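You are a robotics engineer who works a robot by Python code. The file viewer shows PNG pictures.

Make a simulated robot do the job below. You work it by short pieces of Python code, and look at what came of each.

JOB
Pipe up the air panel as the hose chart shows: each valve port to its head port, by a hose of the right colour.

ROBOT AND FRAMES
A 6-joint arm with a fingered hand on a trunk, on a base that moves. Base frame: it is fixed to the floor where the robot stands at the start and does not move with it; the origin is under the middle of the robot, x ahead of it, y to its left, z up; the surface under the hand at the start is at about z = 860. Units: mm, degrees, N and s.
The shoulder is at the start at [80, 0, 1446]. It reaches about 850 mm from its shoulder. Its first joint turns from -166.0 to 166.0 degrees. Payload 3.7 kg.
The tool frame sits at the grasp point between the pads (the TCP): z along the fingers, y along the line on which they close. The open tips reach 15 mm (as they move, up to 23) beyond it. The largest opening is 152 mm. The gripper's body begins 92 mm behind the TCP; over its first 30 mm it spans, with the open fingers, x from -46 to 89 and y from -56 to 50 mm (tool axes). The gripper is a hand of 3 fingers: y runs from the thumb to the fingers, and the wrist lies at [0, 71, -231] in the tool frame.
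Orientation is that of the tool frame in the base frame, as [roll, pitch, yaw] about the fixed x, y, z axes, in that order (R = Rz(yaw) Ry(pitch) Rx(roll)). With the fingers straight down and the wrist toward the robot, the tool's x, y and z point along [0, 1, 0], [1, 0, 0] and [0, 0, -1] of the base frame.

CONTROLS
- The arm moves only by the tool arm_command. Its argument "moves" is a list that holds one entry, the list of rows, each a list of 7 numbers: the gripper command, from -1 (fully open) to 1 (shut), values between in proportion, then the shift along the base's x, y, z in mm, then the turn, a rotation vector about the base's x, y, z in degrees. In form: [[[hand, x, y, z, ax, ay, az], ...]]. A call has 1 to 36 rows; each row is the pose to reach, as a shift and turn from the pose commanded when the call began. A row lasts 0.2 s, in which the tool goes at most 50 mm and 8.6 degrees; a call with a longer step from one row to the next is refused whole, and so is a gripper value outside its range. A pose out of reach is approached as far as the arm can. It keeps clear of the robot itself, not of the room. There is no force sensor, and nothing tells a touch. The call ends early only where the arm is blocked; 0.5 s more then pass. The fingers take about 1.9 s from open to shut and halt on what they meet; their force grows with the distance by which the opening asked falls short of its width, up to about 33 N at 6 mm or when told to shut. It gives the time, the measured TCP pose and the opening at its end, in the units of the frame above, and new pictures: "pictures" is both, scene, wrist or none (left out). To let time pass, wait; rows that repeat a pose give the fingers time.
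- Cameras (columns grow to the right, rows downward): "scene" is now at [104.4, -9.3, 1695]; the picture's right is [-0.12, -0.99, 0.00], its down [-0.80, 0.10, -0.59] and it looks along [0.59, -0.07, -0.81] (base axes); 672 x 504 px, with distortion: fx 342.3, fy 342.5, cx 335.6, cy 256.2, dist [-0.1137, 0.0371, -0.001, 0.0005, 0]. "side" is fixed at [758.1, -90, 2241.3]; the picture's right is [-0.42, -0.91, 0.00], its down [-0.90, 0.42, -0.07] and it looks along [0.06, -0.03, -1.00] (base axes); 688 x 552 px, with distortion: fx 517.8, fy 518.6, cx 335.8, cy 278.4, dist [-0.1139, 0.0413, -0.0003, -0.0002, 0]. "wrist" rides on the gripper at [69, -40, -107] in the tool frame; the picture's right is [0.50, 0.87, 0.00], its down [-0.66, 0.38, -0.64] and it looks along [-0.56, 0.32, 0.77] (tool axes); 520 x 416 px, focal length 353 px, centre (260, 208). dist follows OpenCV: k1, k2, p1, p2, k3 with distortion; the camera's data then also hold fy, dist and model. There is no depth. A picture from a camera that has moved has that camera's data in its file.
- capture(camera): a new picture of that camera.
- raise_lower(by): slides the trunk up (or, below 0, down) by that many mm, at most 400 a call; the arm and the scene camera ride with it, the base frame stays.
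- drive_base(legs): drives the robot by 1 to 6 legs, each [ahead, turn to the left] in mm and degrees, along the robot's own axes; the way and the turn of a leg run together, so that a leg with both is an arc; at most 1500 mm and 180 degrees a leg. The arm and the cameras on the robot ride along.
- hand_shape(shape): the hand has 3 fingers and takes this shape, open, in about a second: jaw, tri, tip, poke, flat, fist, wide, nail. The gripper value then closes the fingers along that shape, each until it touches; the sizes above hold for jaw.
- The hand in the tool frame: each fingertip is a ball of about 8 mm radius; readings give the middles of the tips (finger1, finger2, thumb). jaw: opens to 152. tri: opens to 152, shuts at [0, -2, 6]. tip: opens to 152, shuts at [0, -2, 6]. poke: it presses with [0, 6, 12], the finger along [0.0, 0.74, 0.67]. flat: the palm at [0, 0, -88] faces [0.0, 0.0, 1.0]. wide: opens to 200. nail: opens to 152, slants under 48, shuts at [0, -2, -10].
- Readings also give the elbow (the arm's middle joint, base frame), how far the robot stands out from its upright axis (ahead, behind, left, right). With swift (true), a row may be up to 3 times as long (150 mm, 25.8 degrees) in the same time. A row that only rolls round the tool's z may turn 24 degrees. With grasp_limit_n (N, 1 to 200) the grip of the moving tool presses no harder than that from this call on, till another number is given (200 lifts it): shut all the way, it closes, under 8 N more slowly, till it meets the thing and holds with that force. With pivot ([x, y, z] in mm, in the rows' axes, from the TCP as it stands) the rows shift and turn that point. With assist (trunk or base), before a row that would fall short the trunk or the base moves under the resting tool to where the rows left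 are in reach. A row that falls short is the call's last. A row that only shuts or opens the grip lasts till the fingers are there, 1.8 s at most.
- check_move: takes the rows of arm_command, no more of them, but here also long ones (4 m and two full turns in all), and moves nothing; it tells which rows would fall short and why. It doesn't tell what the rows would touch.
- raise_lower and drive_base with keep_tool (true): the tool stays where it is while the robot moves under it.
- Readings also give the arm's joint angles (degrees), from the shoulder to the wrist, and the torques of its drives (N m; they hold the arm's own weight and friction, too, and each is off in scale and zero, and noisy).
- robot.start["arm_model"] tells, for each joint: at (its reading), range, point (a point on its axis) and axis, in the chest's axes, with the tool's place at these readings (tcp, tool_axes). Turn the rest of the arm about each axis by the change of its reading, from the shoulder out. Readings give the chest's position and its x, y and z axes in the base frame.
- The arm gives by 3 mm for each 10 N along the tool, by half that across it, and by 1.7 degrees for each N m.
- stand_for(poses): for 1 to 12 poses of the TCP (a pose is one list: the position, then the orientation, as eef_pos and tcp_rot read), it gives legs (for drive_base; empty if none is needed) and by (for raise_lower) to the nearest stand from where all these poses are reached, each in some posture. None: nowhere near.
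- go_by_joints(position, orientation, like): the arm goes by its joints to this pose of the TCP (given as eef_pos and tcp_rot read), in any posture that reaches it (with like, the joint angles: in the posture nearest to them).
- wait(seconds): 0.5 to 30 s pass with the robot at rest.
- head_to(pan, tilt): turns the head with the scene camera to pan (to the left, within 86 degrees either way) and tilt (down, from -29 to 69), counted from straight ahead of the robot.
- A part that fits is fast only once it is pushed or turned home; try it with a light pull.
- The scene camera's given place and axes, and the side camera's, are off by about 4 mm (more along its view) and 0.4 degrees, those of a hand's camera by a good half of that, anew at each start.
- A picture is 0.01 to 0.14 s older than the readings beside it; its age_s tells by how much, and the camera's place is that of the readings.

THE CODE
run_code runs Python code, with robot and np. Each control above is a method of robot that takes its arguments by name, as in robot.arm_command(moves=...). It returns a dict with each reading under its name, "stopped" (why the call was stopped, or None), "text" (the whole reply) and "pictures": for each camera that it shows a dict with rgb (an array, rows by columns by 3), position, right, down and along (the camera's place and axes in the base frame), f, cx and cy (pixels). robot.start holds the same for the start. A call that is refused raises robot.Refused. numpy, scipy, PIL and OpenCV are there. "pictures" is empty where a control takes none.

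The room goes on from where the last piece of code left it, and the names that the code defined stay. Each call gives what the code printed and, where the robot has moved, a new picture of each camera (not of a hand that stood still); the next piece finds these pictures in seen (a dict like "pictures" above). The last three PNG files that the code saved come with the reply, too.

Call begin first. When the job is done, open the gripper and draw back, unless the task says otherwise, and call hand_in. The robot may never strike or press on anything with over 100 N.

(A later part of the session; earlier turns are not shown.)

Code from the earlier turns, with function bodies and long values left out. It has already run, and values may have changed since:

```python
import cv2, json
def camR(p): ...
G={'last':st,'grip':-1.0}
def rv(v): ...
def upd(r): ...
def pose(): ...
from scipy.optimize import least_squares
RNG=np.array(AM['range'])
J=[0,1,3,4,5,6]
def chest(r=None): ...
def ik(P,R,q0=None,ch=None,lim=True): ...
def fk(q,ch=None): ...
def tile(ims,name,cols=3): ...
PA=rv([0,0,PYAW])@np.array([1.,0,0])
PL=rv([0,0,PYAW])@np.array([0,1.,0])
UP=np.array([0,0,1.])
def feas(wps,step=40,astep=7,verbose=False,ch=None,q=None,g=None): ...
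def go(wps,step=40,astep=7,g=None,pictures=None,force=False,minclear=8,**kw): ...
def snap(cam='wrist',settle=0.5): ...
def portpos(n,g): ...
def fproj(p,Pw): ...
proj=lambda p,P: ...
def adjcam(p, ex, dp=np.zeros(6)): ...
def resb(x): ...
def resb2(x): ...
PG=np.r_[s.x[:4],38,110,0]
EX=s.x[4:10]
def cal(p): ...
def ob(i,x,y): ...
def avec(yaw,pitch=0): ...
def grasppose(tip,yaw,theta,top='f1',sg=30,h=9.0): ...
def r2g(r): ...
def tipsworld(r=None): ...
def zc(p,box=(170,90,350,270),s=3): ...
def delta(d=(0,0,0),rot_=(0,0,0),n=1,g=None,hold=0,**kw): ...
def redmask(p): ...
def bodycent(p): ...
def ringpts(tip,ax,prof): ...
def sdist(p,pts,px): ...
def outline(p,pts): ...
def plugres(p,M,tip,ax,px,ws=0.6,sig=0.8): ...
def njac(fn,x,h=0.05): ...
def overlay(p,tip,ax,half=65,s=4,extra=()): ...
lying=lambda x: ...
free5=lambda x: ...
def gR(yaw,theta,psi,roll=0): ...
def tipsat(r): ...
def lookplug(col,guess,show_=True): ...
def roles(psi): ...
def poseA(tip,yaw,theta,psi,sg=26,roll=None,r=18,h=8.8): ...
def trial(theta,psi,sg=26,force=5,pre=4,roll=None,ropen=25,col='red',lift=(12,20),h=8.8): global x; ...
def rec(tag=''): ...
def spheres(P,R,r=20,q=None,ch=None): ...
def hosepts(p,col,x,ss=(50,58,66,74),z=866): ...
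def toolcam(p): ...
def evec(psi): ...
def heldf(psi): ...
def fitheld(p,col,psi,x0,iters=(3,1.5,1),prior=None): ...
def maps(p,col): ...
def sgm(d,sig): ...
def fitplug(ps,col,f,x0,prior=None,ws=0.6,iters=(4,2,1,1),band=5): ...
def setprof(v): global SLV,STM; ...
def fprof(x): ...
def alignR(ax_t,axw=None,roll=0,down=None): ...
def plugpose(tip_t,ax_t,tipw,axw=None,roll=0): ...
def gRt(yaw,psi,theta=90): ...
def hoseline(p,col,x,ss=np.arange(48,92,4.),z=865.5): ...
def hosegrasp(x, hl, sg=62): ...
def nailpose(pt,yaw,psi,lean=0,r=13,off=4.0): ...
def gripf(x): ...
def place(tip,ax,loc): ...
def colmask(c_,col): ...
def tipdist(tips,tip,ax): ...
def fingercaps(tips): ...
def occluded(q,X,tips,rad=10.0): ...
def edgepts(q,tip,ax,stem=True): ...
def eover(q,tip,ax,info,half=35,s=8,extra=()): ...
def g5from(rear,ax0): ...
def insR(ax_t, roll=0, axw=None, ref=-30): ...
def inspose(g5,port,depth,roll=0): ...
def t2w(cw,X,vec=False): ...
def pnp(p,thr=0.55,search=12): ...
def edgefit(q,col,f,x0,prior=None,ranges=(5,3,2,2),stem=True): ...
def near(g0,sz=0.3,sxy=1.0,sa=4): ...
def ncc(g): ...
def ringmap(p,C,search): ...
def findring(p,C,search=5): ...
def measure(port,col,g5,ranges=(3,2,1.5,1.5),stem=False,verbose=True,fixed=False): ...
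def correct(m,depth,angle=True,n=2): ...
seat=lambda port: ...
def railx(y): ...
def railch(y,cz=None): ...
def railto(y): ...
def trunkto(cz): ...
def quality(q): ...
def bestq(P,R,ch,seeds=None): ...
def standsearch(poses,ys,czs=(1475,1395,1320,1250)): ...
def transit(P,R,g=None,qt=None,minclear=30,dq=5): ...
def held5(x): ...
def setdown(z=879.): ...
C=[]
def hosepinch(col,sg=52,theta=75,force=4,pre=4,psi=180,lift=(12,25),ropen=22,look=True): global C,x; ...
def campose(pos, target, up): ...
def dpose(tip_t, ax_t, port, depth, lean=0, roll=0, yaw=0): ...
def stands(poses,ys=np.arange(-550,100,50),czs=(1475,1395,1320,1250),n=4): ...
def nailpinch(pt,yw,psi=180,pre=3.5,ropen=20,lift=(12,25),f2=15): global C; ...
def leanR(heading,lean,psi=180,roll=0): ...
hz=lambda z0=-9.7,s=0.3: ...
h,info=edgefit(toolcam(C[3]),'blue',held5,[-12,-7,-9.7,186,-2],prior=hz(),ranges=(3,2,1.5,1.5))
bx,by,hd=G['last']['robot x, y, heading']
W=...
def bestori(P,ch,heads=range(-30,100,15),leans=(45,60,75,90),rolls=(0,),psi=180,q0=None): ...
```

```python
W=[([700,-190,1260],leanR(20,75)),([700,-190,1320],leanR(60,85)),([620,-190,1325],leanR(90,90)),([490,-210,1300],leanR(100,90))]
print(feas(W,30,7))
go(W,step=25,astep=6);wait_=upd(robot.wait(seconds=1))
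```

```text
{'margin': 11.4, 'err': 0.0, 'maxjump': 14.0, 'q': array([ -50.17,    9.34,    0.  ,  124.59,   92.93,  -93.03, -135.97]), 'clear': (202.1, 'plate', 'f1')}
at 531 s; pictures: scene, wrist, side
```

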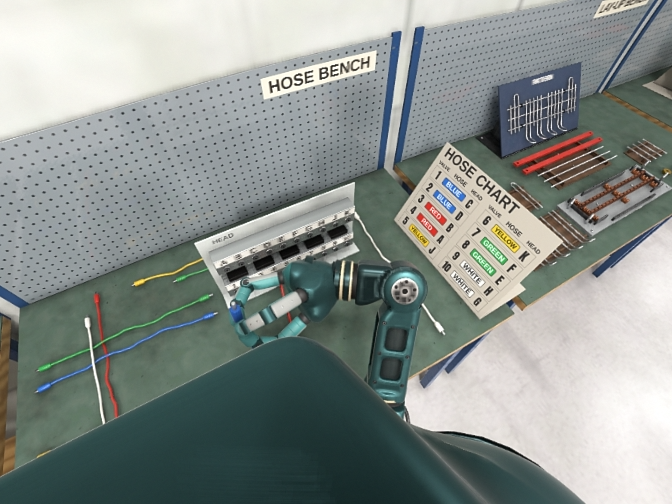

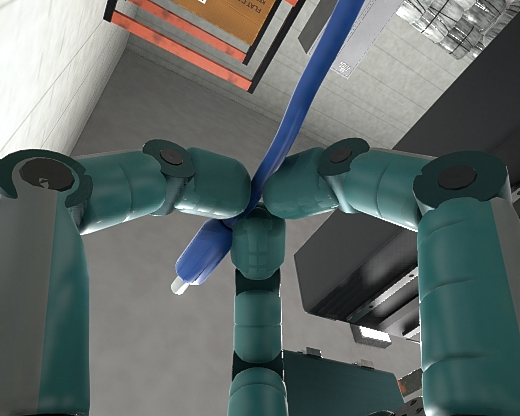

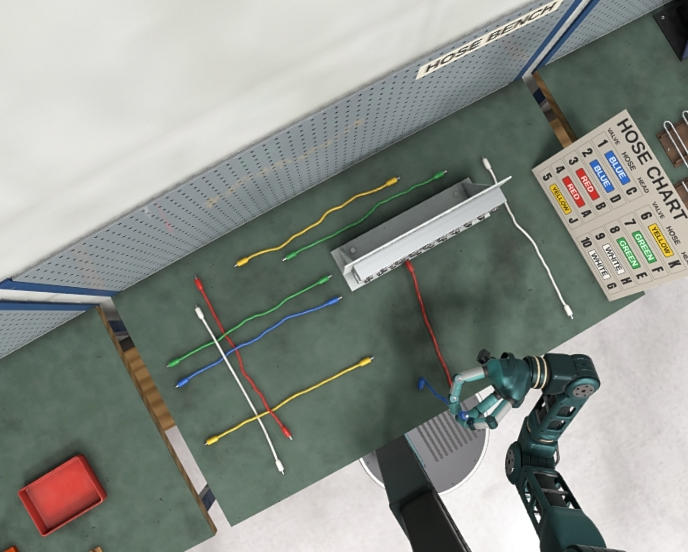

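```python
P,R=pose();R3=rv(R[:,2]*70)@R
W=[([475,-215,1310],rv(R[:,2]*30)@R),([460,-215,1300],R3),([450,-215,1230],R3)]
print(feas(W,20,7))
go(W,step=20,astep=6);wait_=upd(robot.wait(seconds=1))
```

```text
{'margin': 0.0, 'err': 109.3, 'maxjump': 6.8, 'q': array([ -48.99,   10.48,    0.  ,  124.04,   77.12, -115.  ,  -86.07]), 'clear': (234.1, 'table', 'elbow')}
Traceback (most recent call last):
  File "code110", line 5, in <module>
    go(W,step=20,astep=6);wait_=upd(robot.wait(seconds=1))
    ~~^^^^^^^^^^^^^^^^^^^
  File "code32", line 48, in go
    raise Exception('infeasible %s'%f)
Exception: infeasible {'margin': 0.0, 'err': 109.3, 'maxjump': 6.6, 'q': array([ -48.99,   10.48,    0.  ,  124.04,   77.12, -115.  ,  -86.07]), 'clear': (234.1, 'table', 'elbow')}
at 531 s; pictures: none, as the robot has not moved
```

```python
def softik(P,dirs=(),q0=None,ch=None,mg=14,wq=0.02):
    # dirs: (tool vector, world vector, weight)
    ch=ch or chest();q0=np.array(G['last']['joint angles'] if q0 is None else q0,float)
    def res(v):
        q=q0.copy();q[J]=v;p,R=fk(q,ch)
        return np.concatenate([p-P]+[w*(R@np.array(a_,float)-np.array(b_,float)) for a_,b_,w in dirs]+[wq*(v-q0[J])])
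    lo=RNG[J,0]+mg;hi=RNG[J,1]-mg
    s=least_squares(res,np.clip(q0[J],lo+.1,hi-.1),bounds=(lo,hi),max_nfev=60);q=q0.copy();q[J]=s.x;return q,fk(q,ch)
for y in (by,-400,-550,50):
  for P_ in ([470,-215,1300],[450,-215,1200],[450,-215,1100],[500,-215,1000]):
    q,(p_,R_)=softik(np.array(P_,float),[([1,0,0],[-1,0,0],10)],ch=railch(y,1475),mg=8)
    print(y,P_,q.round(),p_.round(),R_[:,0].round(2),R_[:,2].round(2))
```

```text
-200.7 [470, -215, 1300] [ -65.   -3.    0.   99.  117. -106.  -76.] [ 470. -215. 1300.] [-1.    0.01 -0.01] [-0.    0.45  0.89]
-200.7 [450, -215, 1200] [ -77.   -6.    0.   69.  129. -107. -105.] [ 450. -215. 1200.] [-0.99  0.1   0.08] [0.1  0.13 0.99]
-200.7 [450, -215, 1100] [ -51.   -6.    0.   65.   92. -107. -118.] [ 450. -215. 1100.] [-0.93  0.38  0.02] [0.25 0.58 0.77]
-200.7 [500, -215, 1000] [ -58.    6.    0.   81.   41. -107. -113.] [ 500. -215. 1000.] [-1.    0.01 -0.01] [ 0.01  1.   -0.08]
-400 [470, -215, 1300] [-103.   -6.    0.  108.  102.  -72.  -83.] [ 470. -215. 1300.] [-1.   -0.   -0.01] [-0.01  0.58  0.82]
-400 [450, -215, 1200] [-98. -10.   0. 100.  92. -79. -91.] [ 450. -215. 1200.] [-1.   -0.   -0.01] [-0.01  0.74  0.67]
-400 [450, -215, 1100] [ -94.   -9.    0.   88.   81.  -81. -100.] [ 450. -215. 1100.] [-1.   -0.   -0.01] [-0.01  0.87  0.49]
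-400 [500, -215, 1000] [ -92.    1.    0.   71.   64.  -77. -104.] [ 500. -215. 1000.] [-1.    0.   -0.01] [0.   0.98 0.21]
-550 [470, -215, 1300] [-129.    6.    0.   93.  104.  -48.  -94.] [ 470. -215. 1300.] [-1.   -0.01 -0.02] [-0.02  0.55  0.83]
-550 [450, -215, 1200] [-128.    1.    0.   86.   98.  -50.  -98.] [ 450. -215. 1200.] [-1.   -0.02 -0.01] [-0.02  0.71  0.7 ]
-550 [450, -215, 1100] [-124.   -0.    0.   83.   77.  -53.  -89.] [ 450. -215. 1100.] [-1.   -0.02 -0.01] [-0.02  0.9   0.43]
-550 [500, -215, 1000] [-119.   10.    0.   57.   74.  -52. -100.] [ 500. -215. 1000.] [-1.   -0.01 -0.  ] [-0.01  0.97  0.24]
50 [470, -215, 1300] [ -50.    5.    0.   76.  156. -107.  -61.] [ 470. -215. 1300.] [-0.99  0.06  0.1 ] [ 0.08 -0.28  0.96]
50 [450, -215, 1200] [ -13.    8.    0.  139.   48. -107. -129.] [ 450. -215. 1200.] [-0.6  -0.03 -0.8 ] [ 0.68  0.52 -0.53]
50 [450, -215, 1100] [ -40.    4.    0.  139.    0. -107. -141.] [ 450. -215. 1100.] [-0.92 -0.17 -0.36] [ 0.32  0.25 -0.91]
50 [500, -215, 1000] [ -45.   18.    0.   94.   -1. -107. -132.] [ 500. -215. 1000.] [-1.   -0.01 -0.06] [ 0.04  0.59 -0.81]
at 531 s; pictures: none, as the robot has not moved
```

```python
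tip_t,ax_t=held5(h)
Pd,Rd=dpose(tip_t,ax_t,'2',-50,0)
W=[([480,-215,1200],leanR(90,75)),([490,-215,1100],leanR(60,55)),([520,-220,1020],leanR(25,35)),([600,-228,965],leanR(0,15)),(Pd+[0,0,5],Rd)]
for k in range(1,len(W)+1): print(feas(W[:k],30,7))
```

```text
{'margin': 18.4, 'err': 0.0, 'maxjump': 4.9, 'q': array([ -45.68,   -1.94,    0.  ,  128.56,   79.46,  -95.  , -153.36]), 'clear': (235.9, 'table', 'elbow')}
{'margin': 6.3, 'err': 0.0, 'maxjump': 8.5, 'q': array([ -56.8 ,  -24.78,    0.  ,  140.69,   41.11,  -65.83, -155.4 ]), 'clear': (214.4, 'table', 'f1')}
{'margin': 5.7, 'err': 0.0, 'maxjump': 17.6, 'q': array([-107.09,  -19.72,    0.  ,  132.29,  -39.5 ,  -79.15,  -83.59]), 'clear': (147.4, 'table', 'f1')}
{'margin': 5.7, 'err': 0.0, 'maxjump': 17.6, 'q': array([-104.59,    9.51,    0.  ,   97.85,  -44.  , -104.79,  -77.08]), 'clear': (103.0, 'table', 'f1')}
{'margin': 5.7, 'err': 0.0, 'maxjump': 20.2, 'q': array([-97.88,  37.6 ,   0.  ,  43.12, -39.51, -87.36, -82.5 ]), 'clear': (58.4, 'valveblk', 'f2')}
at 531 s; pictures: none, as the robot has not moved
```

```python
go(W[:3],step=25,astep=5);p1=snap('side')
go(W[3:],step=20,astep=5)
upd(robot.raise_lower(by=-80.,keep_tool=True))
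p2=snap('side');print(pose()[0],G['last']['joint angles'])
tile([zc(p_,(300,230,540,470),3) for p_ in (p1,p2)],'a.png',2)
```

```text
[ 687.  -233.7  915.9] [-98.0, 35.0, 0.0, 64.9, -40.3, -101.9, -94.8]
at 544 s; pictures: scene, wrist, side, a.png
```

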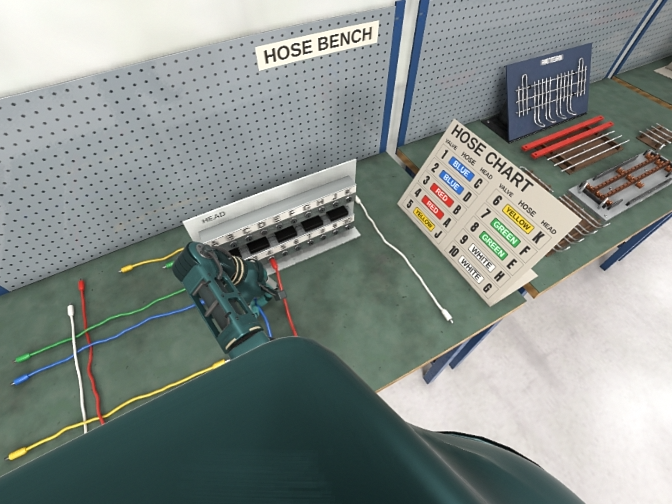

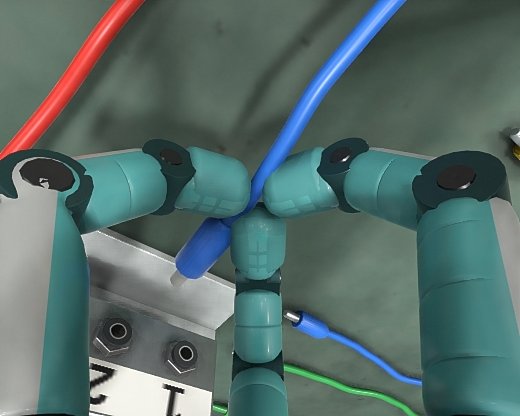

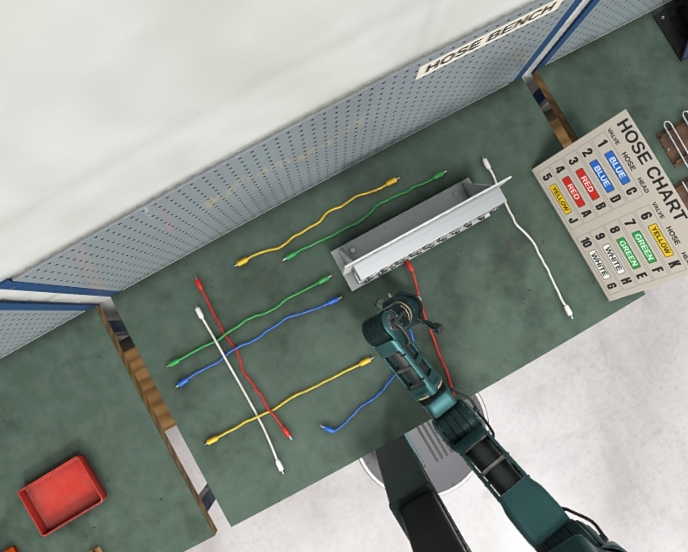

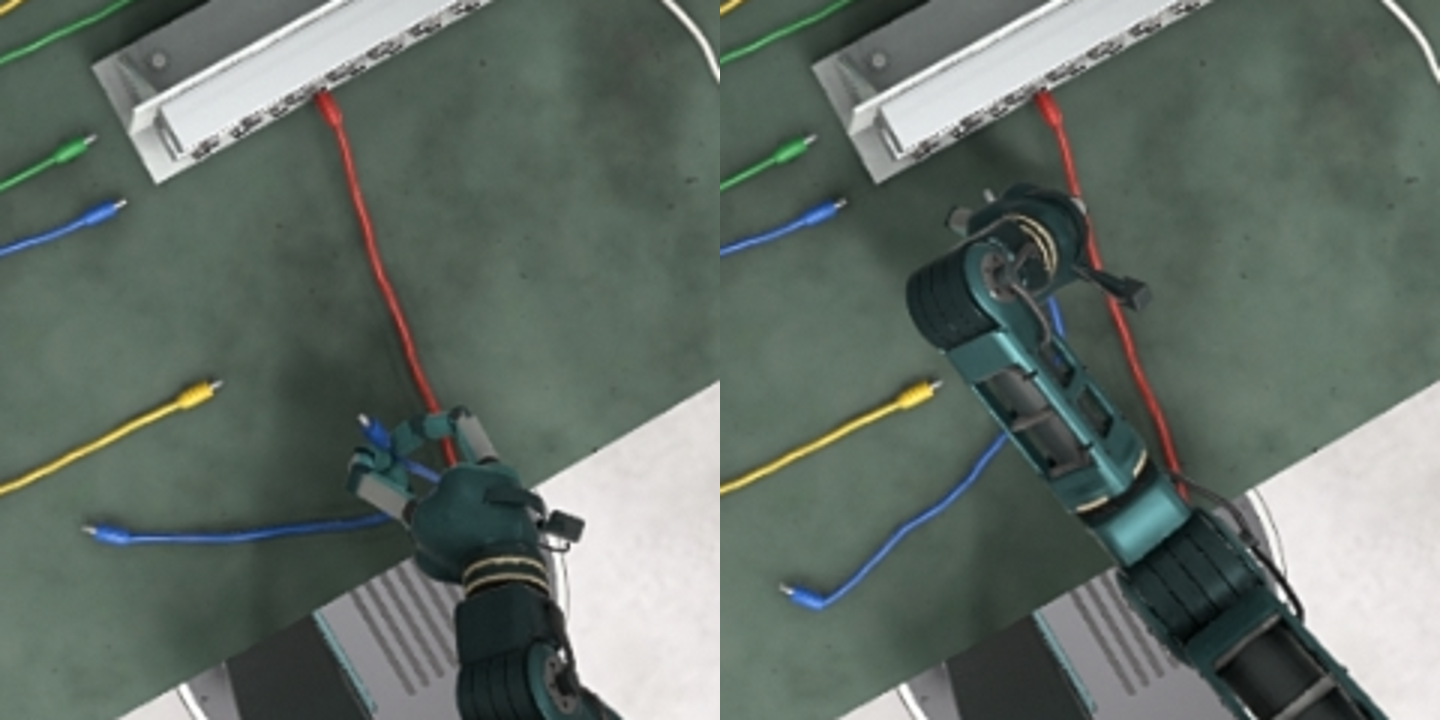

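```python
def measureD(port,col,h,z0=-9.7,sz=0.3,ranges=(3,2,1.5,1.5),verbose=True,hp=None):
    p=snap();q=toolcam(p)
    hn,info=edgefit(q,col,held5,h,prior=lambda x:np.r_[(x[2]-z0)/sz,(x[:2]-h[:2])/1.5,(x[3:]-h[3:])/8],ranges=ranges)
    tip_t,ax_t=held5(hn);cw,names,d,rms=pnp(p);tip=t2w(cw,tip_t);ax=t2w(cw,ax_t,True);e_=tip-portpos(port,PG)
    if len(names)>=2: G['off']=G['off']*0.5+0.5*d[:3]
    m=dict(p=p,cw=cw,h=hn,tip=tip,ax=ax,e=np.array([e_@PA,e_@PL,e_[2]]),ang=np.degrees([np.arcsin(ax@PL),np.arcsin(ax[2])]),info=info,names=names,tip_t=tip_t,d=d)
    an=np.linspace(0,2*np.pi,30);ring=portpos(port,PG)+3.9*(np.outer(np.cos(an),PL)+np.outer(np.sin(an),UP))
    m['im']=eover(cw,tip,ax,info,half=60,s=4,extra=[ring])
    if verbose: print('d,l,u',m['e'],'ang',m['ang'].round(1),'h',hn.round(1),'fit',round(info['rms'],2),info['n'],'rings',names,d.round(1),round(rms,2),'tq',G['last']['joint torques'])
    return m
ms=[measureD('2','blue',h)]
for dep in (-30,-15):
    correct(ms[-1],dep);ms.append(measureD('2','blue',ms[-1]['h']))
tile([m['im'] for m in ms],'a.png',3)
```

```text
d,l,u [-44.18   6.24  -0.57] ang [-3.6  5.7] h [-18.5  -4.   -1.5 189.6  -8. ] fit 0.55 107 rings ['1', '2'] [-0.   4.1  0.1  0.   0.  -0. ] 0.0 tq [-0.78, 12.76, 1.17, 2.91, -0.57, 0.2, 0.14]
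d,l,u [-33.57  -0.39   0.89] ang [ 3.1 -5.2] h [-13.9  -6.1  -5.5 186.   -2.9] fit 0.4 125 rings ['1', '2'] [-0.3  3.7  0.3 -0.  -0.   0. ] 0.0 tq [-0.8, 14.29, 0.93, 2.87, -0.47, 0.19, 0.19]
d,l,u [-7.25  1.84 -7.14] ang [-2.4  1.1] h [-22.7  -2.7   2.1 188.9  -3.9] fit 0.41 132 rings ['1', '2'] [-0.2  3.9  0.4 -0.  -0.   0. ] 0.0 tq [-0.66, 14.92, 1.49, 3.29, -0.52, 0.24, 0.2]
at 547 s; pictures: scene, wrist, side, a.png
```

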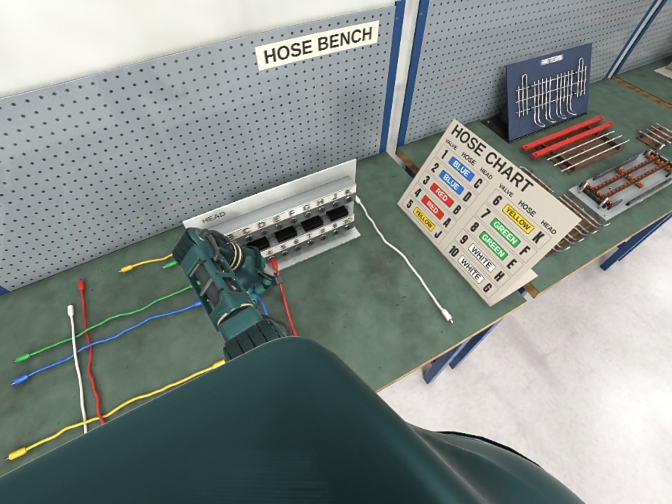

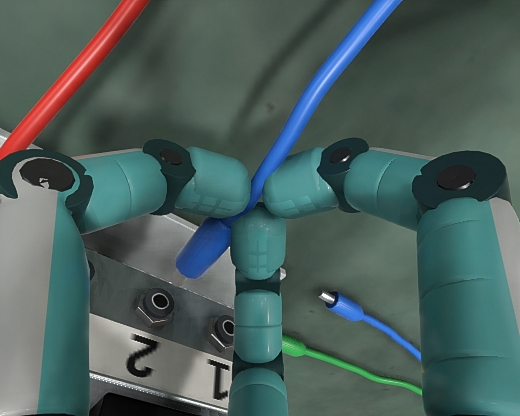

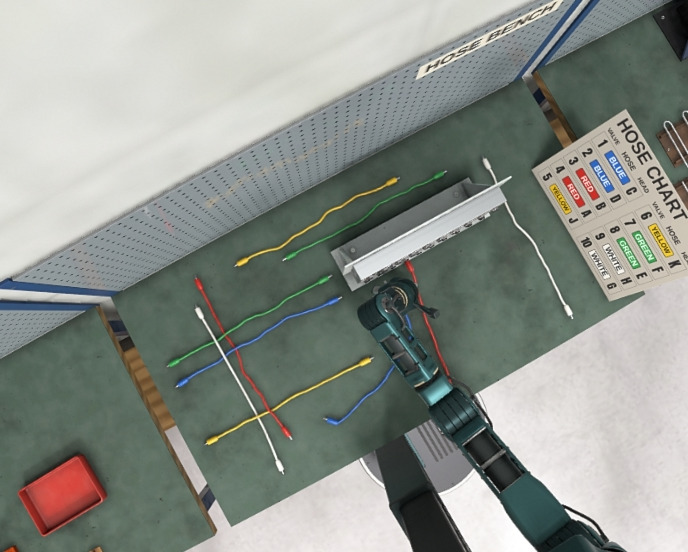

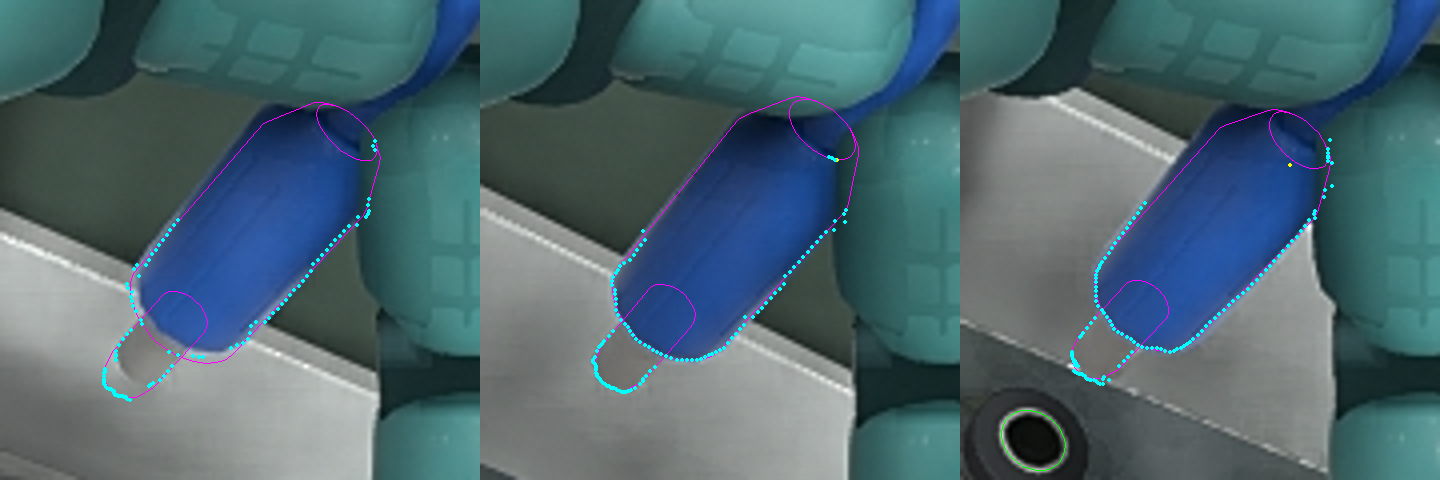

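```python
def fitD(p,col,h,ranges=(4,3,2,1.5),stem=False,free=4):
    q=toolcam(p);h=np.array(h,float)
    ex=(lambda v:np.r_[v[0],v[1],h[2],v[2],v[3]]) if free==4 else (lambda v:np.r_[h[:3],v])
    v0=h[[0,1,3,4]] if free==4 else h[3:]
    v,info=edgefit(q,col,lambda v:held5(ex(v)),v0,prior=(lambda v:(v-v0)/[1,1,10,10]) if free==4 else None,ranges=ranges,stem=stem)
    return ex(v),info
ims=[]
for p_ in [C[3],C[4]]+[m['p'] for m in ms]:
    for fr in (4,2):
        hn,info=fitD(p_,'blue',h,free=fr,ranges=(6,4,3,2,1.5));print(fr,hn.round(1),held5(hn)[0],round(info['rms'],2),info['n'])
        ims.append(eover(toolcam(p_),*held5(hn),info,half=45,s=4))
tile(ims,'a.png',4)
```

```text
4 [-12.1  -7.2  -9.7 184.7  -1.6] [-53.97 -10.68 -10.87] 0.35 98
2 [-12.1  -7.   -9.7 185.5  -1.9] [-53.88 -11.01 -11.09] 0.36 98
4 [-11.9  -6.9  -9.7 185.4  -2.2] [-53.73 -10.9  -11.34] 0.32 84
2 [-12.1  -7.   -9.7 185.1  -1.9] [-53.9  -10.73 -11.13] 0.34 84
4 [-10.1  -8.1  -9.7 183.8   0.1] [-52.05 -10.88  -9.63] 0.44 76
2 [-12.1  -7.   -9.7 185.1   3.7] [-53.83 -10.77  -7.01] 0.52 67
4 [-10.1  -8.1  -9.7 183.8   0.2] [-52.03 -10.89  -9.59] 0.34 73
2 [-12.1  -7.   -9.7 185.    3.7] [-53.84 -10.67  -6.99] 0.5 67
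4 [-15.2  -8.1  -9.7 180.9   9.8] [-56.62  -8.67  -2.56] 0.45 82
2 [-12.1  -7.   -9.7 185.7   4.4] [-53.76 -11.2   -6.52] 0.49 72
at 547 s; pictures: a.png
```

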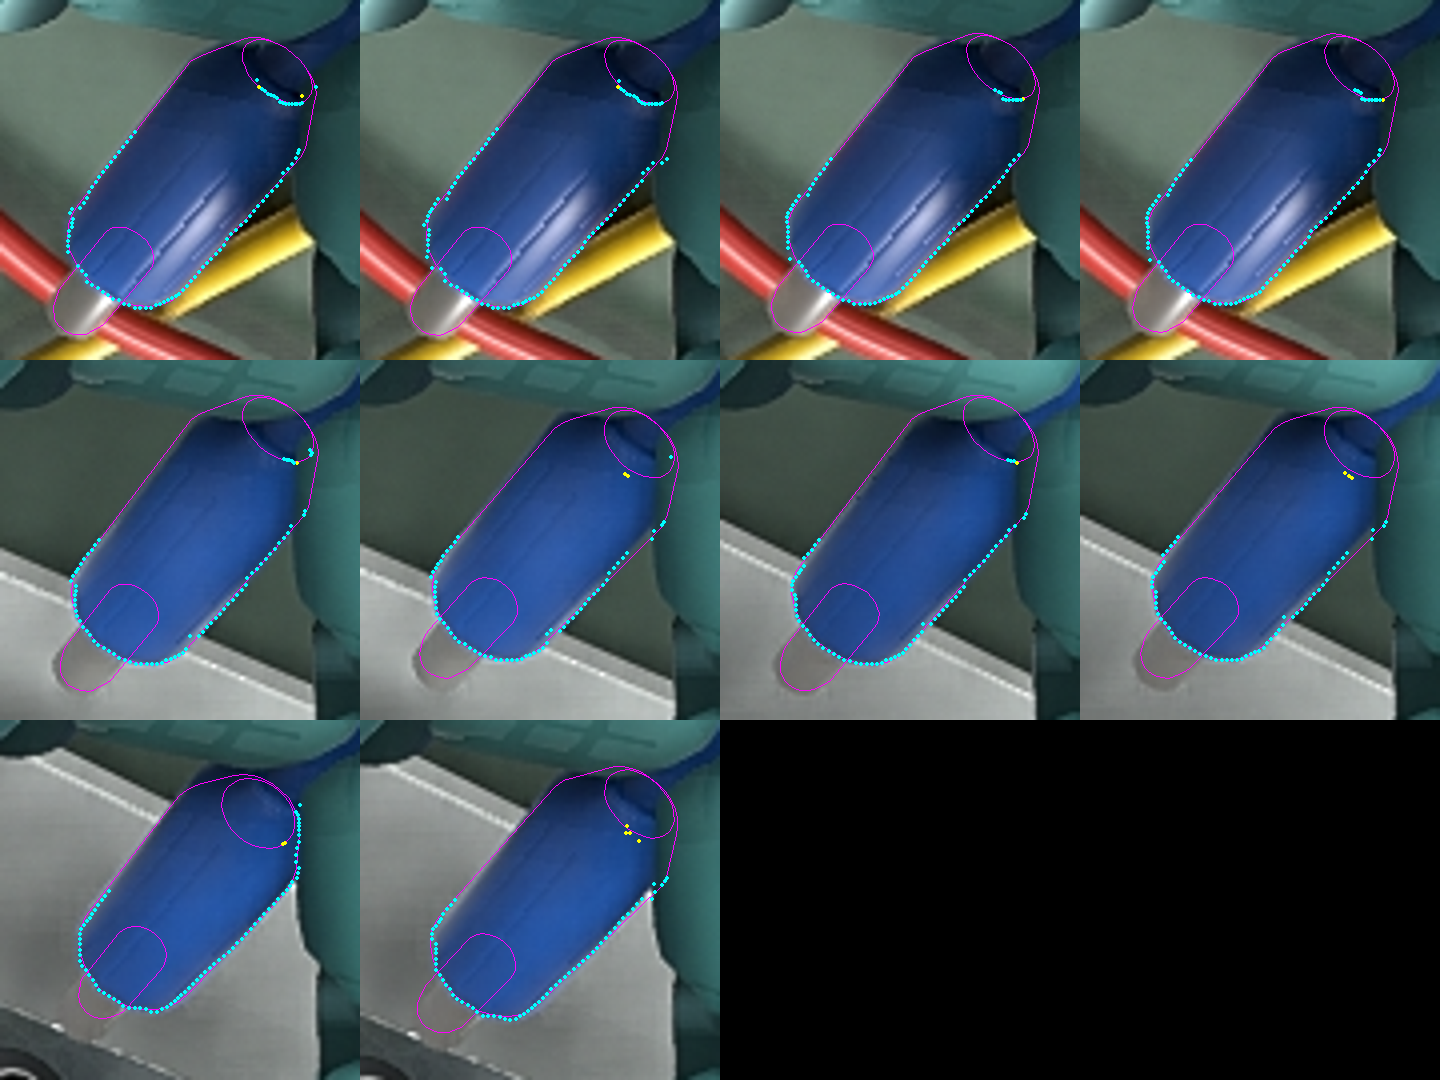

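```python
def measureD(port,col,h,stem=True,verbose=True,ranges=(4,3,2,1.5),tag=''):
    p=snap();hn,info=fitD(p,col,h,ranges=ranges,stem=stem)
    tip_t,ax_t=held5(hn);cw,names,d,rms=pnp(p);tip=t2w(cw,tip_t);ax=t2w(cw,ax_t,True);po=portpos(port,PG);e_=tip-po
    if len(names)>=2: G['off']=G['off']*0.5+0.5*d[:3]
    rd=tip-cw['position'];rd/=np.linalg.norm(rd)
    m=dict(p=p,cw=cw,h=hn,tip=tip,ax=ax,e=np.array([e_@PA,e_@PL,e_[2]]),ang=np.degrees([np.arcsin(ax@PL),np.arcsin(ax[2])]),info=info,names=names,tip_t=tip_t,d=d,rd=rd,s=e_@rd,perp=e_-rd*(e_@rd),
           px=proj(toolcam(p),tip_t-ax_t*8)[0],port=port)
    an=np.linspace(0,2*np.pi,30);ring=po+3.9*(np.outer(np.cos(an),PL)+np.outer(np.sin(an),UP))
    m['im']=eover(cw,tip,ax,info,half=60,s=4,extra=[ring])
    if verbose: print(tag,'dlu',m['e'].round(1),'s',round(m['s'],1),'perp',m['perp'].round(1),'ang',m['ang'].round(1),'h',hn.round(1),'px',m['px'].round(1),'fit',round(info['rms'],2),info['n'],names,d[:3].round(1),'tq',G['last']['joint torques'][:6])
    return m
def alongray(m,s,angle=False):
    d=m['rd']*(s-m['s'])-m['perp'];ro=np.degrees(np.cross(m['ax'],PA)) if angle else np.zeros(3)
    return delta(d,ro,n=max(2,int(np.linalg.norm(d)/6)+1,int(np.linalg.norm(ro)/3)+1),pivot=[float(v) for v in pose()[1]@m['tip_t']])
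h=np.array([-10.1,-8.1,-9.7,183.8,0.2])
ms=[measureD('2','blue',h,stem=False,ranges=(2,1.5))]
alongray(ms[-1],-14,True);ms.append(measureD('2','blue',h))
alongray(ms[-1],-9);ms.append(measureD('2','blue',ms[-1]['h']))
tile([m['im'] for m in ms],'a.png',3)
```

```text
dlu [-18.8  -1.6   2.1] s -15.2 perp [-8.1  2.2 -7.7] ang [ 2.1 -2.9] h [-10.   -7.9  -9.7 184.4   0.1] px [184.5 270.3] fit 0.5 73 ['1', '2'] [-0.2  3.9  0.5] tq [-0.68, 14.17, 1.19, 3.43, -0.46, 0.26]
 dlu [-10.9  -4.6  10.7] s -15.9 perp [ 1.1 -0.6  1.1] ang [-1.6  2.6] h [ -8.8  -7.7  -9.7 185.7  -2.7] px [183.7 271.2] fit 0.4 118 ['3'] [-0.5  2.4 -0.1] tq [-0.99, 15.16, 1.1, 3.3, -0.51, 0.29]
 dlu [-7.2 -1.3  5.4] s -9.0 perp [-0.5  0.9 -0.1] ang [-1.  2.] h [ -9.1  -7.8  -9.7 185.4  -2.2] px [183.8 271.1] fit 0.48 118 [] [-0.2  3.8  0.4] tq [-0.93, 14.55, 1.09, 3.54, -0.52, 0.2]
at 550 s; pictures: scene, wrist, side, a.png
```

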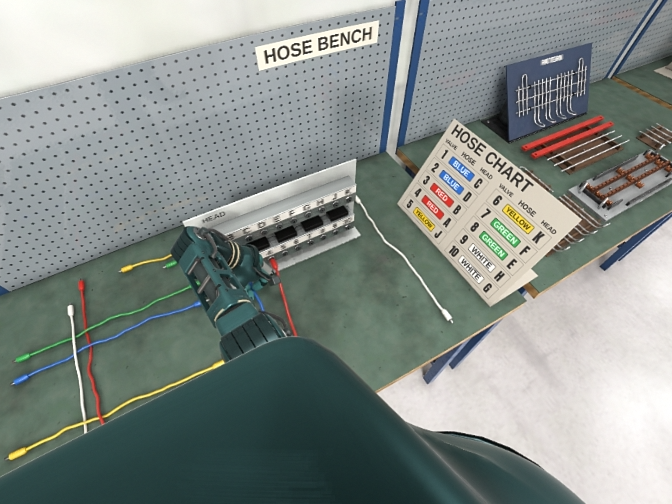

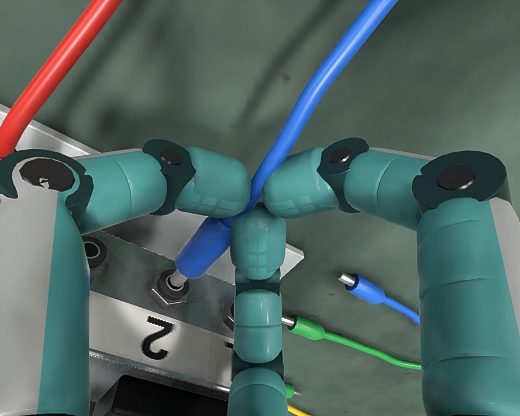

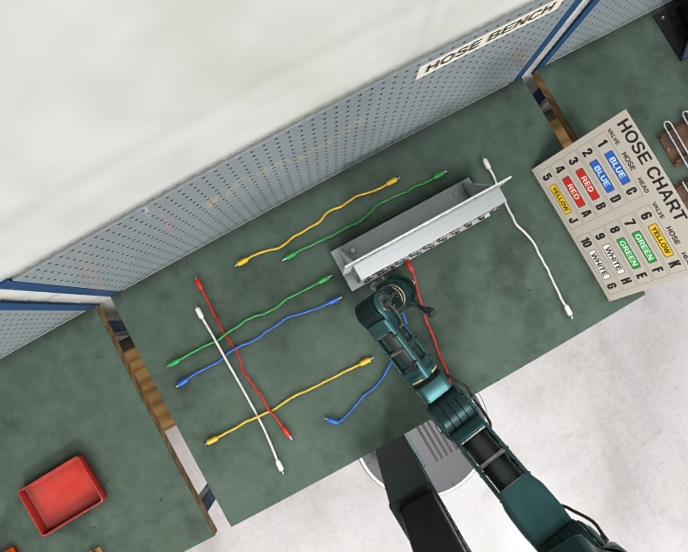

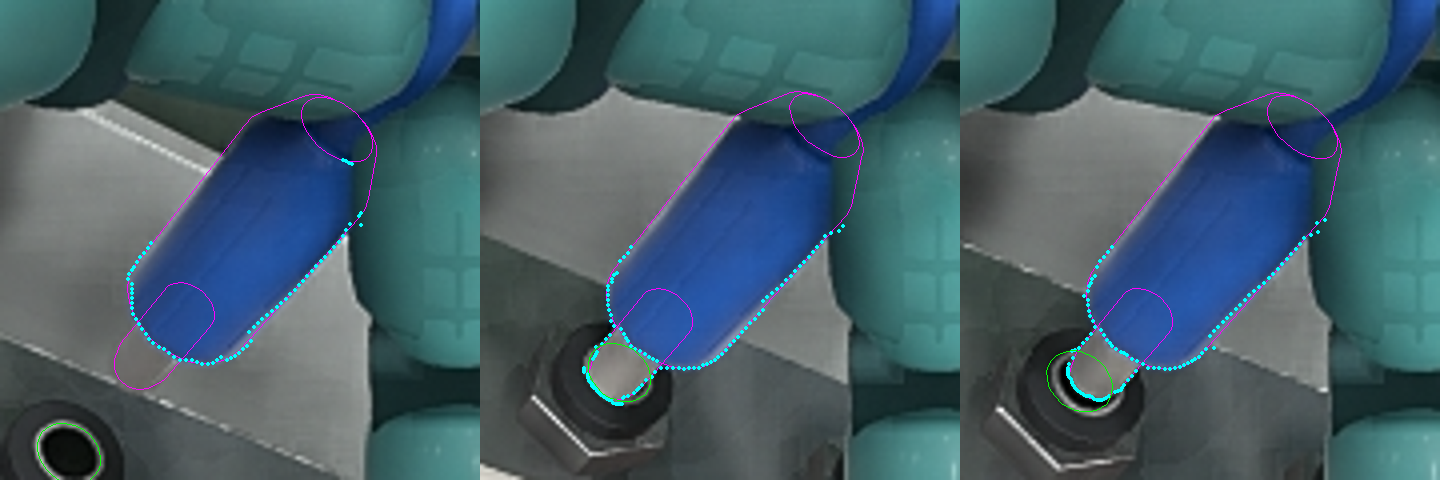

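```python
def rectp(c,port,dx=12,l=(-60,60),u=(11,40),ppm=3):
    ls=np.arange(l[1],l[0],-1/ppm);us=np.arange(u[1],u[0],-1/ppm);U_,L_=np.meshgrid(us,ls,indexing='ij')
    X=portpos(port,PG)+PA*dx+L_[...,None]*PL+U_[...,None]*UP;uv=fproj(c,X.reshape(-1,3)).reshape(U_.shape+(2,)).astype(np.float32)
    im=cv2.remap(c['rgb'],uv[...,0],uv[...,1],cv2.INTER_CUBIC).astype(np.float32)
    mx=im.max(2);mn=im.min(2);col=((mx-mn)/(mx+20)>0.22)
    bad=col|(uv[...,0]<1)|(uv[...,0]>518)|(uv[...,1]<1)|(uv[...,1]>414)
    fm=G.get('fmask')
    if fm is not None: bad|=cv2.remap(fm.astype(np.uint8),uv[...,0],uv[...,1],cv2.INTER_NEAREST)>0
    bad=cv2.dilate(cv2.morphologyEx(bad.astype(np.uint8),cv2.MORPH_OPEN,np.ones((3,3),np.uint8)),np.ones((9,9),np.uint8))>0
    g=np.log(im.mean(2)+15);w=(~bad).astype(np.float32)
    g=g-cv2.GaussianBlur(g*w,(0,0),12)/(cv2.GaussianBlur(w,(0,0),12)+1e-3)
    return g*w,w,im
def fmaskof(p):
    # pixels that belong to the fingers: teal parts, closed up with what they enclose
    f=maps(p,'blue')[2].astype(np.uint8);f=cv2.morphologyEx(f,cv2.MORPH_CLOSE,np.ones((15,15),np.uint8));f[170:,:95]=1;f[170:,415:]=1;f[200:,230:287]=1;return f>0
def track(p,ref,port,search=5,ppm=3):
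    d0=np.r_[G['off'],0,0,0];c=adjcam(p,EX,d0);A,wa,ia=rectp(ref,port);B,wb,ib=rectp(c,port);n=int(search*ppm)
    from scipy.signal import fftconvolve as fc
    cc=lambda a_,b_:fc(b_,a_[::-1,::-1],'full')[A.shape[0]-1-n:A.shape[0]+n,A.shape[1]-1-n:A.shape[1]+n]
    S=cc(A,B)/np.sqrt(np.maximum(cc(A*A,wb)*cc(wa,B*B),1e-6));j,i=np.unravel_index(S[1:-1,1:-1].argmax(),(2*n-1,2*n-1));j+=1;i+=1
    sub=lambda a_,b_,c_:(a_-c_)/(2*(a_-2*b_+c_))
    di=(i-n+sub(*S[j,i-1:i+2]))/ppm;dj=(j-n+sub(*S[j-1:j+2,i]))/ppm
    d0[:3]-=-PL*di-UP*dj
    return adjcam(p,EX,d0),d0,float(S[j,i]),(ia*wa[...,None],ib*wb[...,None])
G['fmask']=fmaskof(ms[0]['p']);ims=[]
for m in ms:
    c,d,sc,ii=track(m['p'],ms[0]['cw'],'2');print(d[:3],sc)
    an=np.linspace(0,2*np.pi,30);ring=portpos('2',PG)+3.9*(np.outer(np.cos(an),PL)+np.outer(np.sin(an),UP))
    ims.append(eover(c,t2w(c,m['tip_t']),t2w(c,held5(m['h'])[1],True),None,half=60,s=4,extra=[ring]))
tile(ims,'a.png',3);tile([i.clip(0,255).astype(np.uint8) for i in ii],'b.png',1)
```

```text
[-0.19  3.91  0.45] 0.9931741952896118
[-0.11  2.61 -0.31] 0.9137001037597656
[-0.14  3.    0.51] 0.8747422695159912
at 550 s; pictures: a.png, b.png
```

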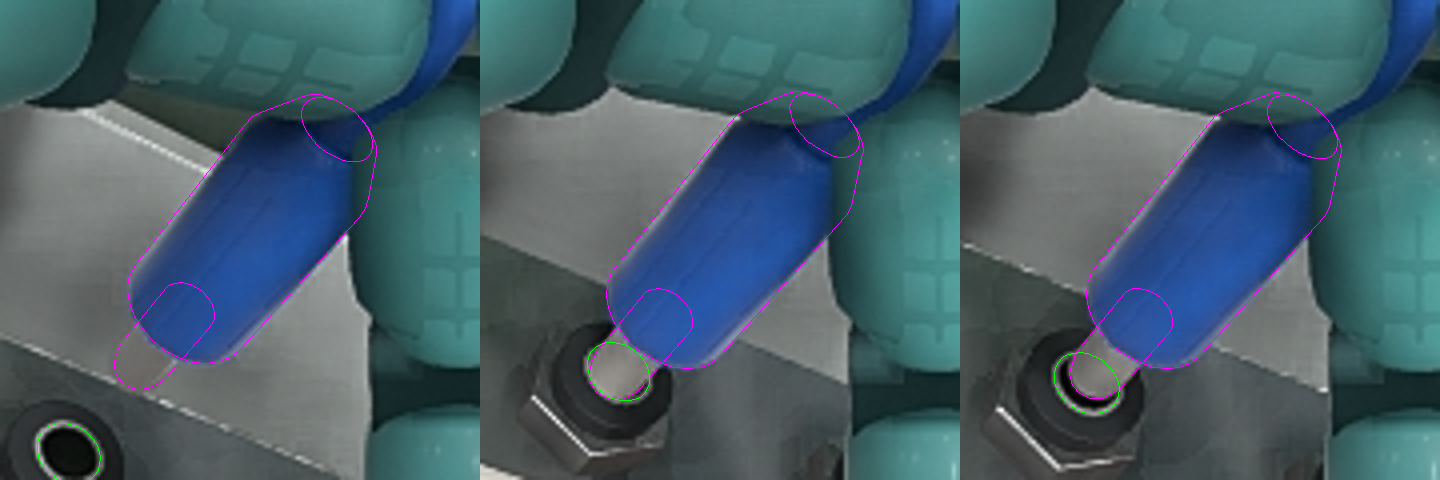

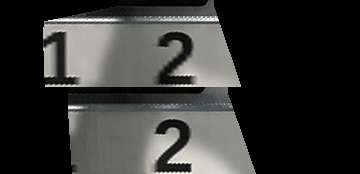

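```python
def measureD(port,col,h,stem=True,verbose=True,ranges=(4,3,2,1.5),tag='',setref=False):
    p=snap();hn,info=fitD(p,col,h,ranges=ranges,stem=stem);tip_t,ax_t=held5(hn)
    if setref:
        cw,names,d,rms=pnp(p);G['fmask']=fmaskof(p)
        if port in names: G['ref']=cw
        else: print('NO REF')
    else: cw,d,names,_=track(p,G['ref'],port);names=round(names,2)
    tip=t2w(cw,tip_t);ax=t2w(cw,ax_t,True);po=portpos(port,PG);e_=tip-po
    if setref and len(names)>=2: G['off']=G['off']*0.5+0.5*d[:3]
    rd=tip-cw['position'];rd/=np.linalg.norm(rd)
    m=dict(p=p,cw=cw,h=hn,tip=tip,ax=ax,e=np.array([e_@PA,e_@PL,e_[2]]),ang=np.degrees([np.arcsin(ax@PL),np.arcsin(ax[2])]),info=info,names=names,tip_t=tip_t,d=d,rd=rd,s=e_@rd,perp=e_-rd*(e_@rd),
           px=proj(toolcam(p),tip_t-ax_t*13)[0],port=port)
    an=np.linspace(0,2*np.pi,30);ring=po+3.9*(np.outer(np.cos(an),PL)+np.outer(np.sin(an),UP))
    m['im']=eover(cw,tip,ax,info,half=60,s=3,extra=[ring])
    if verbose: print(tag,'dlu',m['e'].round(1),'s',round(m['s'],1),'perp',m['perp'].round(1),'ang',m['ang'].round(1),'h',hn.round(1),'px',m['px'].round(1),'fit',round(info['rms'],2),info['n'],names,d[:3].round(1),'tq',G['last']['joint torques'][:6])
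    return m
G['ref']=ms[0]['cw'];h=ms[-1]['h']
ms=[measureD('2','blue',h)];px0=ms[0]['px']
for s_ in (-5,-2.5,0,2,4):
    alongray(ms[-1],s_);ms.append(measureD('2','blue',h,stem=s_<0))
    if np.linalg.norm(ms[-1]['px']-px0)>2.5: break
tile([m['im'] for m in ms],'a.png',3)
```

```text
dlu [-7.3 -2.2  5.4] s -9.3 perp [-0.3  0.1 -0.3] ang [-1.  2.] h [ -9.   -7.9  -9.7 185.3  -2.2] px [189.7 264.1] fit 0.46 118 0.87 [-0.1  3.1  0.5] tq [-1.06, 14.38, 0.32, 2.83, -0.58, 0.24]
 dlu [-2.3 -0.8  1.6] s -2.9 perp [-0.1 -0.1 -0.2] ang [-1.1  1.9] h [ -9.1  -7.8  -9.7 185.3  -2. ] px [189.8 264. ] fit 0.48 118 0.81 [-0.1  3.2 -2. ] tq [-0.84, 14.52, 0.45, 3.18, -0.54, 0.17]
 dlu [-2.6 -0.3  3.1] s -3.9 perp [0.3 0.7 0.7] ang [-1.1  2.5] h [ -8.8  -7.9  -9.7 185.3  -2.6] px [189.8 264.1] fit 0.46 118 0.79 [-0.1  3.2 -1.8] tq [-0.32, 14.51, 1.28, 3.27, -0.48, 0.27]
 dlu [ 5.4  2.5 -5.7] s 8.2 perp [-0.8  0.5 -0.7] ang [ 2.3 -5. ] h [-14.7  -8.   -9.7 181.9   4.9] px [189.2 266.6] fit 0.41 87 0.85 [-0.1  3.1 -0. ] tq [-1.05, 14.67, 1.48, 3.29, -0.43, 0.24]
at 555 s; pictures: scene, wrist, side, a.png
```

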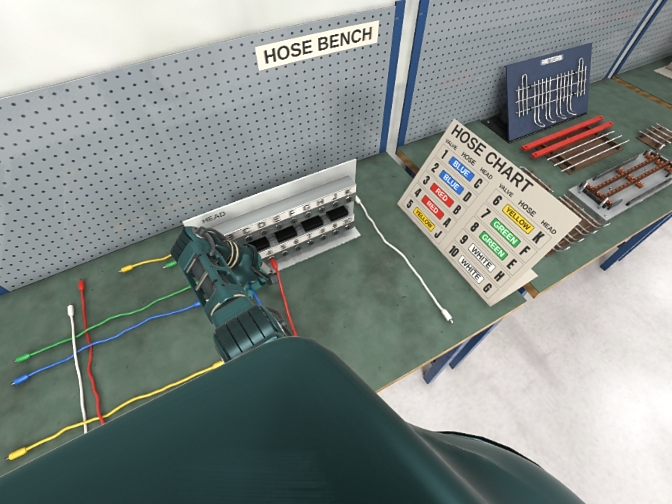

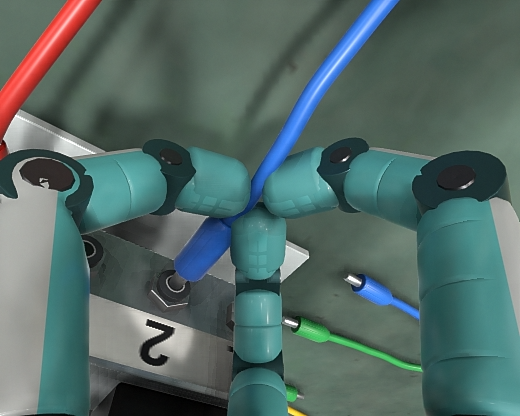

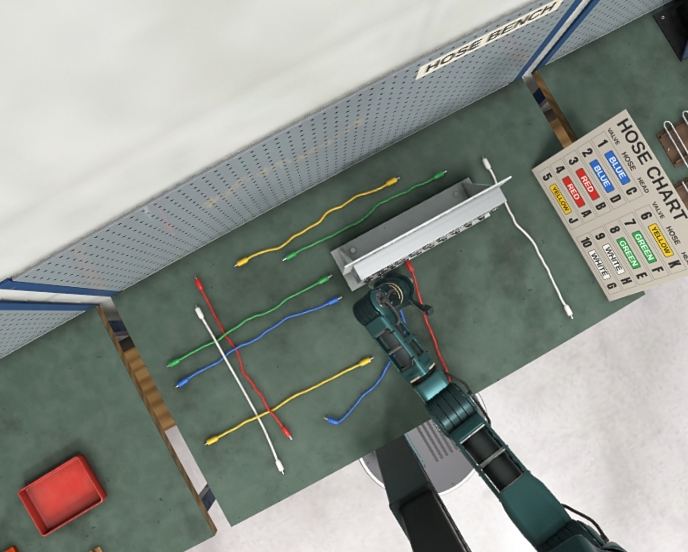

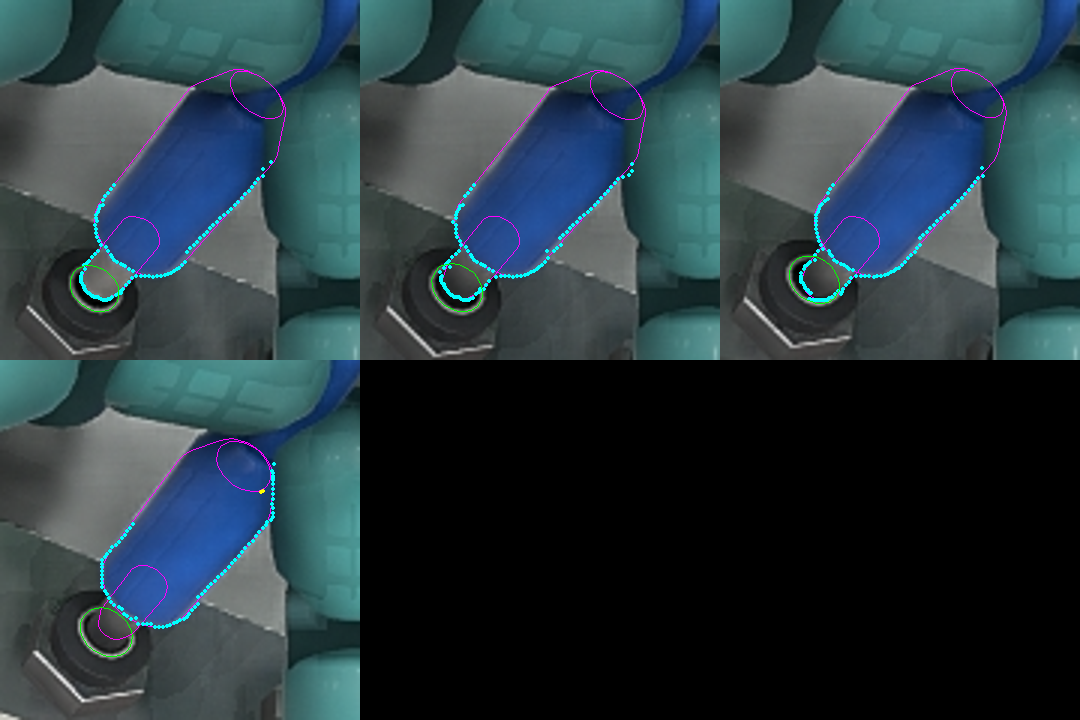

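```python
def zg(p,box,s,gam=0.75): return (255*(zc(p,box,s)/255.)**gam).astype(np.uint8)
tile([zg(m['p'],(145,210,245,310),6) for m in ms],'a.png',2)
for m in ms: print(m['p']['P'],m['cw']['position'])
```

```text
[ 734.1 -235.8  916.3] [ 670.56 -282.69 1022.02]
[ 737.1 -233.9  913.3] [ 675.15 -281.02 1018.05]
[ 739.3 -233.4  914. ] [ 675.05 -280.33 1019.23]
[ 740.2 -233.4  910.9] [ 677.26 -279.92 1015.87]
at 555 s; pictures: a.png
```

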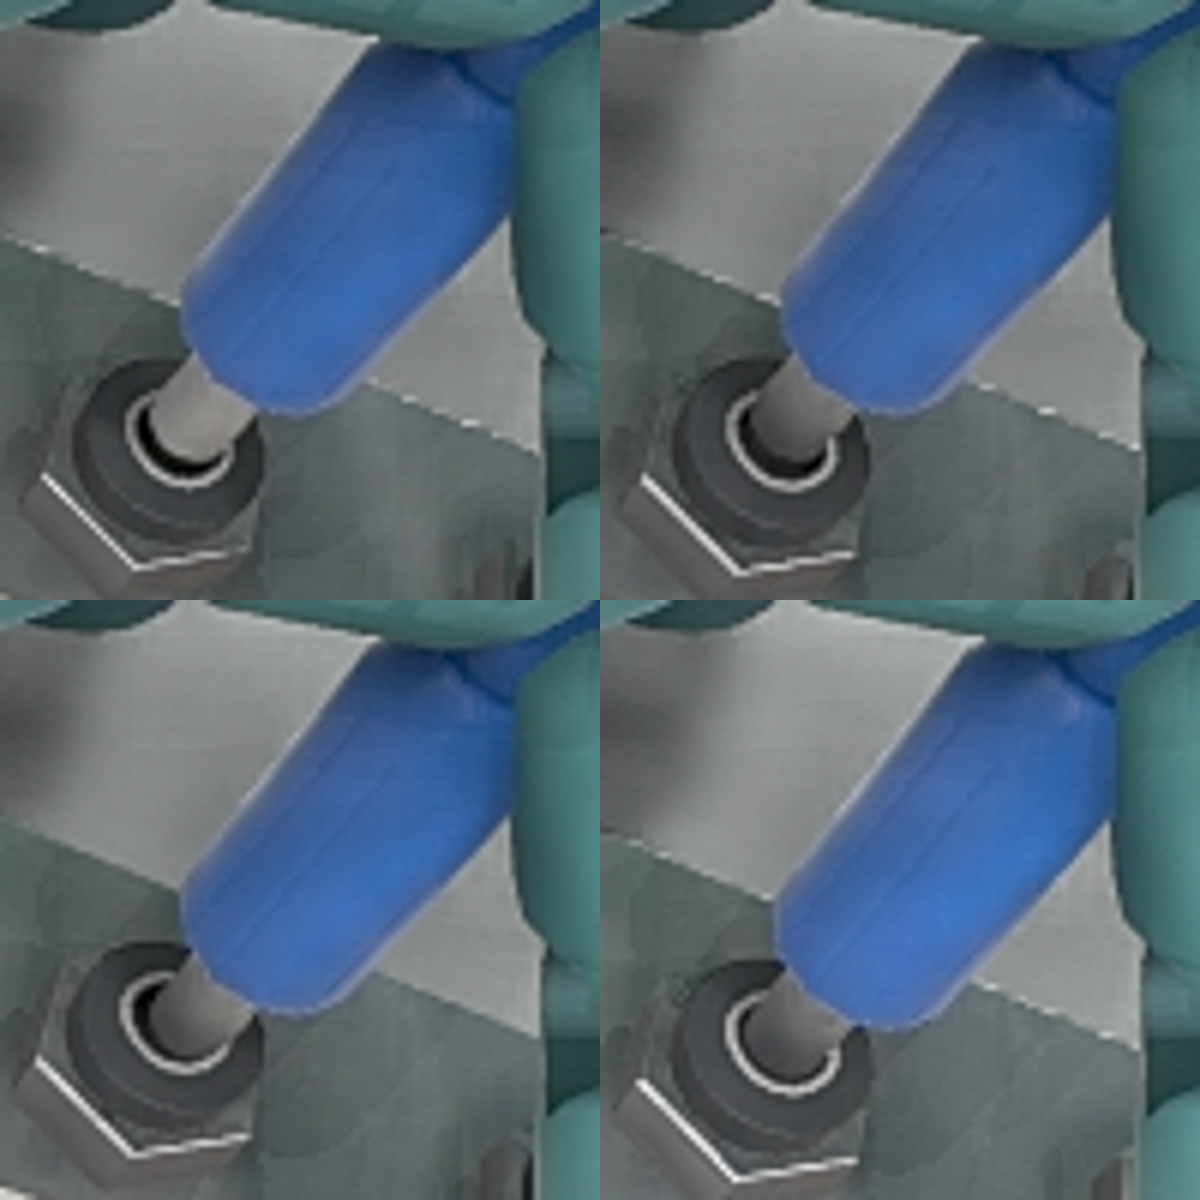

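```python
def inport(port):
    def f(v):
        ax=rv(UP*v[1]-PL*v[2])@PA;return portpos(port,PG)+ax*v[0],ax
    return f
def w2t(c,X,vec=False):
    q=toolcam(c);Rc=camR(c);Rt=camR(q)
    return Rt@(Rc.T@X) if vec else q['position']+Rt@(Rc.T@(X-c['position']))
m=ms[-1];ims=[]
for v0 in ([2,0,0],[3,0,4],[1,0,-4]):
    v,info=edgefit(m['cw'],'blue',inport('2'),v0,ranges=(4,3,2,1.5),stem=False);tp,ax=inport('2')(v)
    print(v,round(info['rms'],2),info['n'],w2t(m['cw'],tp-ax*42),w2t(m['cw'],tp));ims.append(eover(m['cw'],tp,ax,info,half=50,s=5))
tile(ims,'a.png',3)
```

```text
[ 2.14 -2.35  5.44] 0.55 140 [-11.54  -7.    -7.98] [-53.07 -11.75 -12.02]
[ 0.64 -0.13  0.79] 0.64 122 [ -9.72  -8.39 -11.19] [-51.59 -11.55 -11.83]
[ 2.14 -2.36  5.42] 0.56 140 [-11.53  -7.    -7.99] [-53.06 -11.74 -12.02]
at 555 s; pictures: a.png
```

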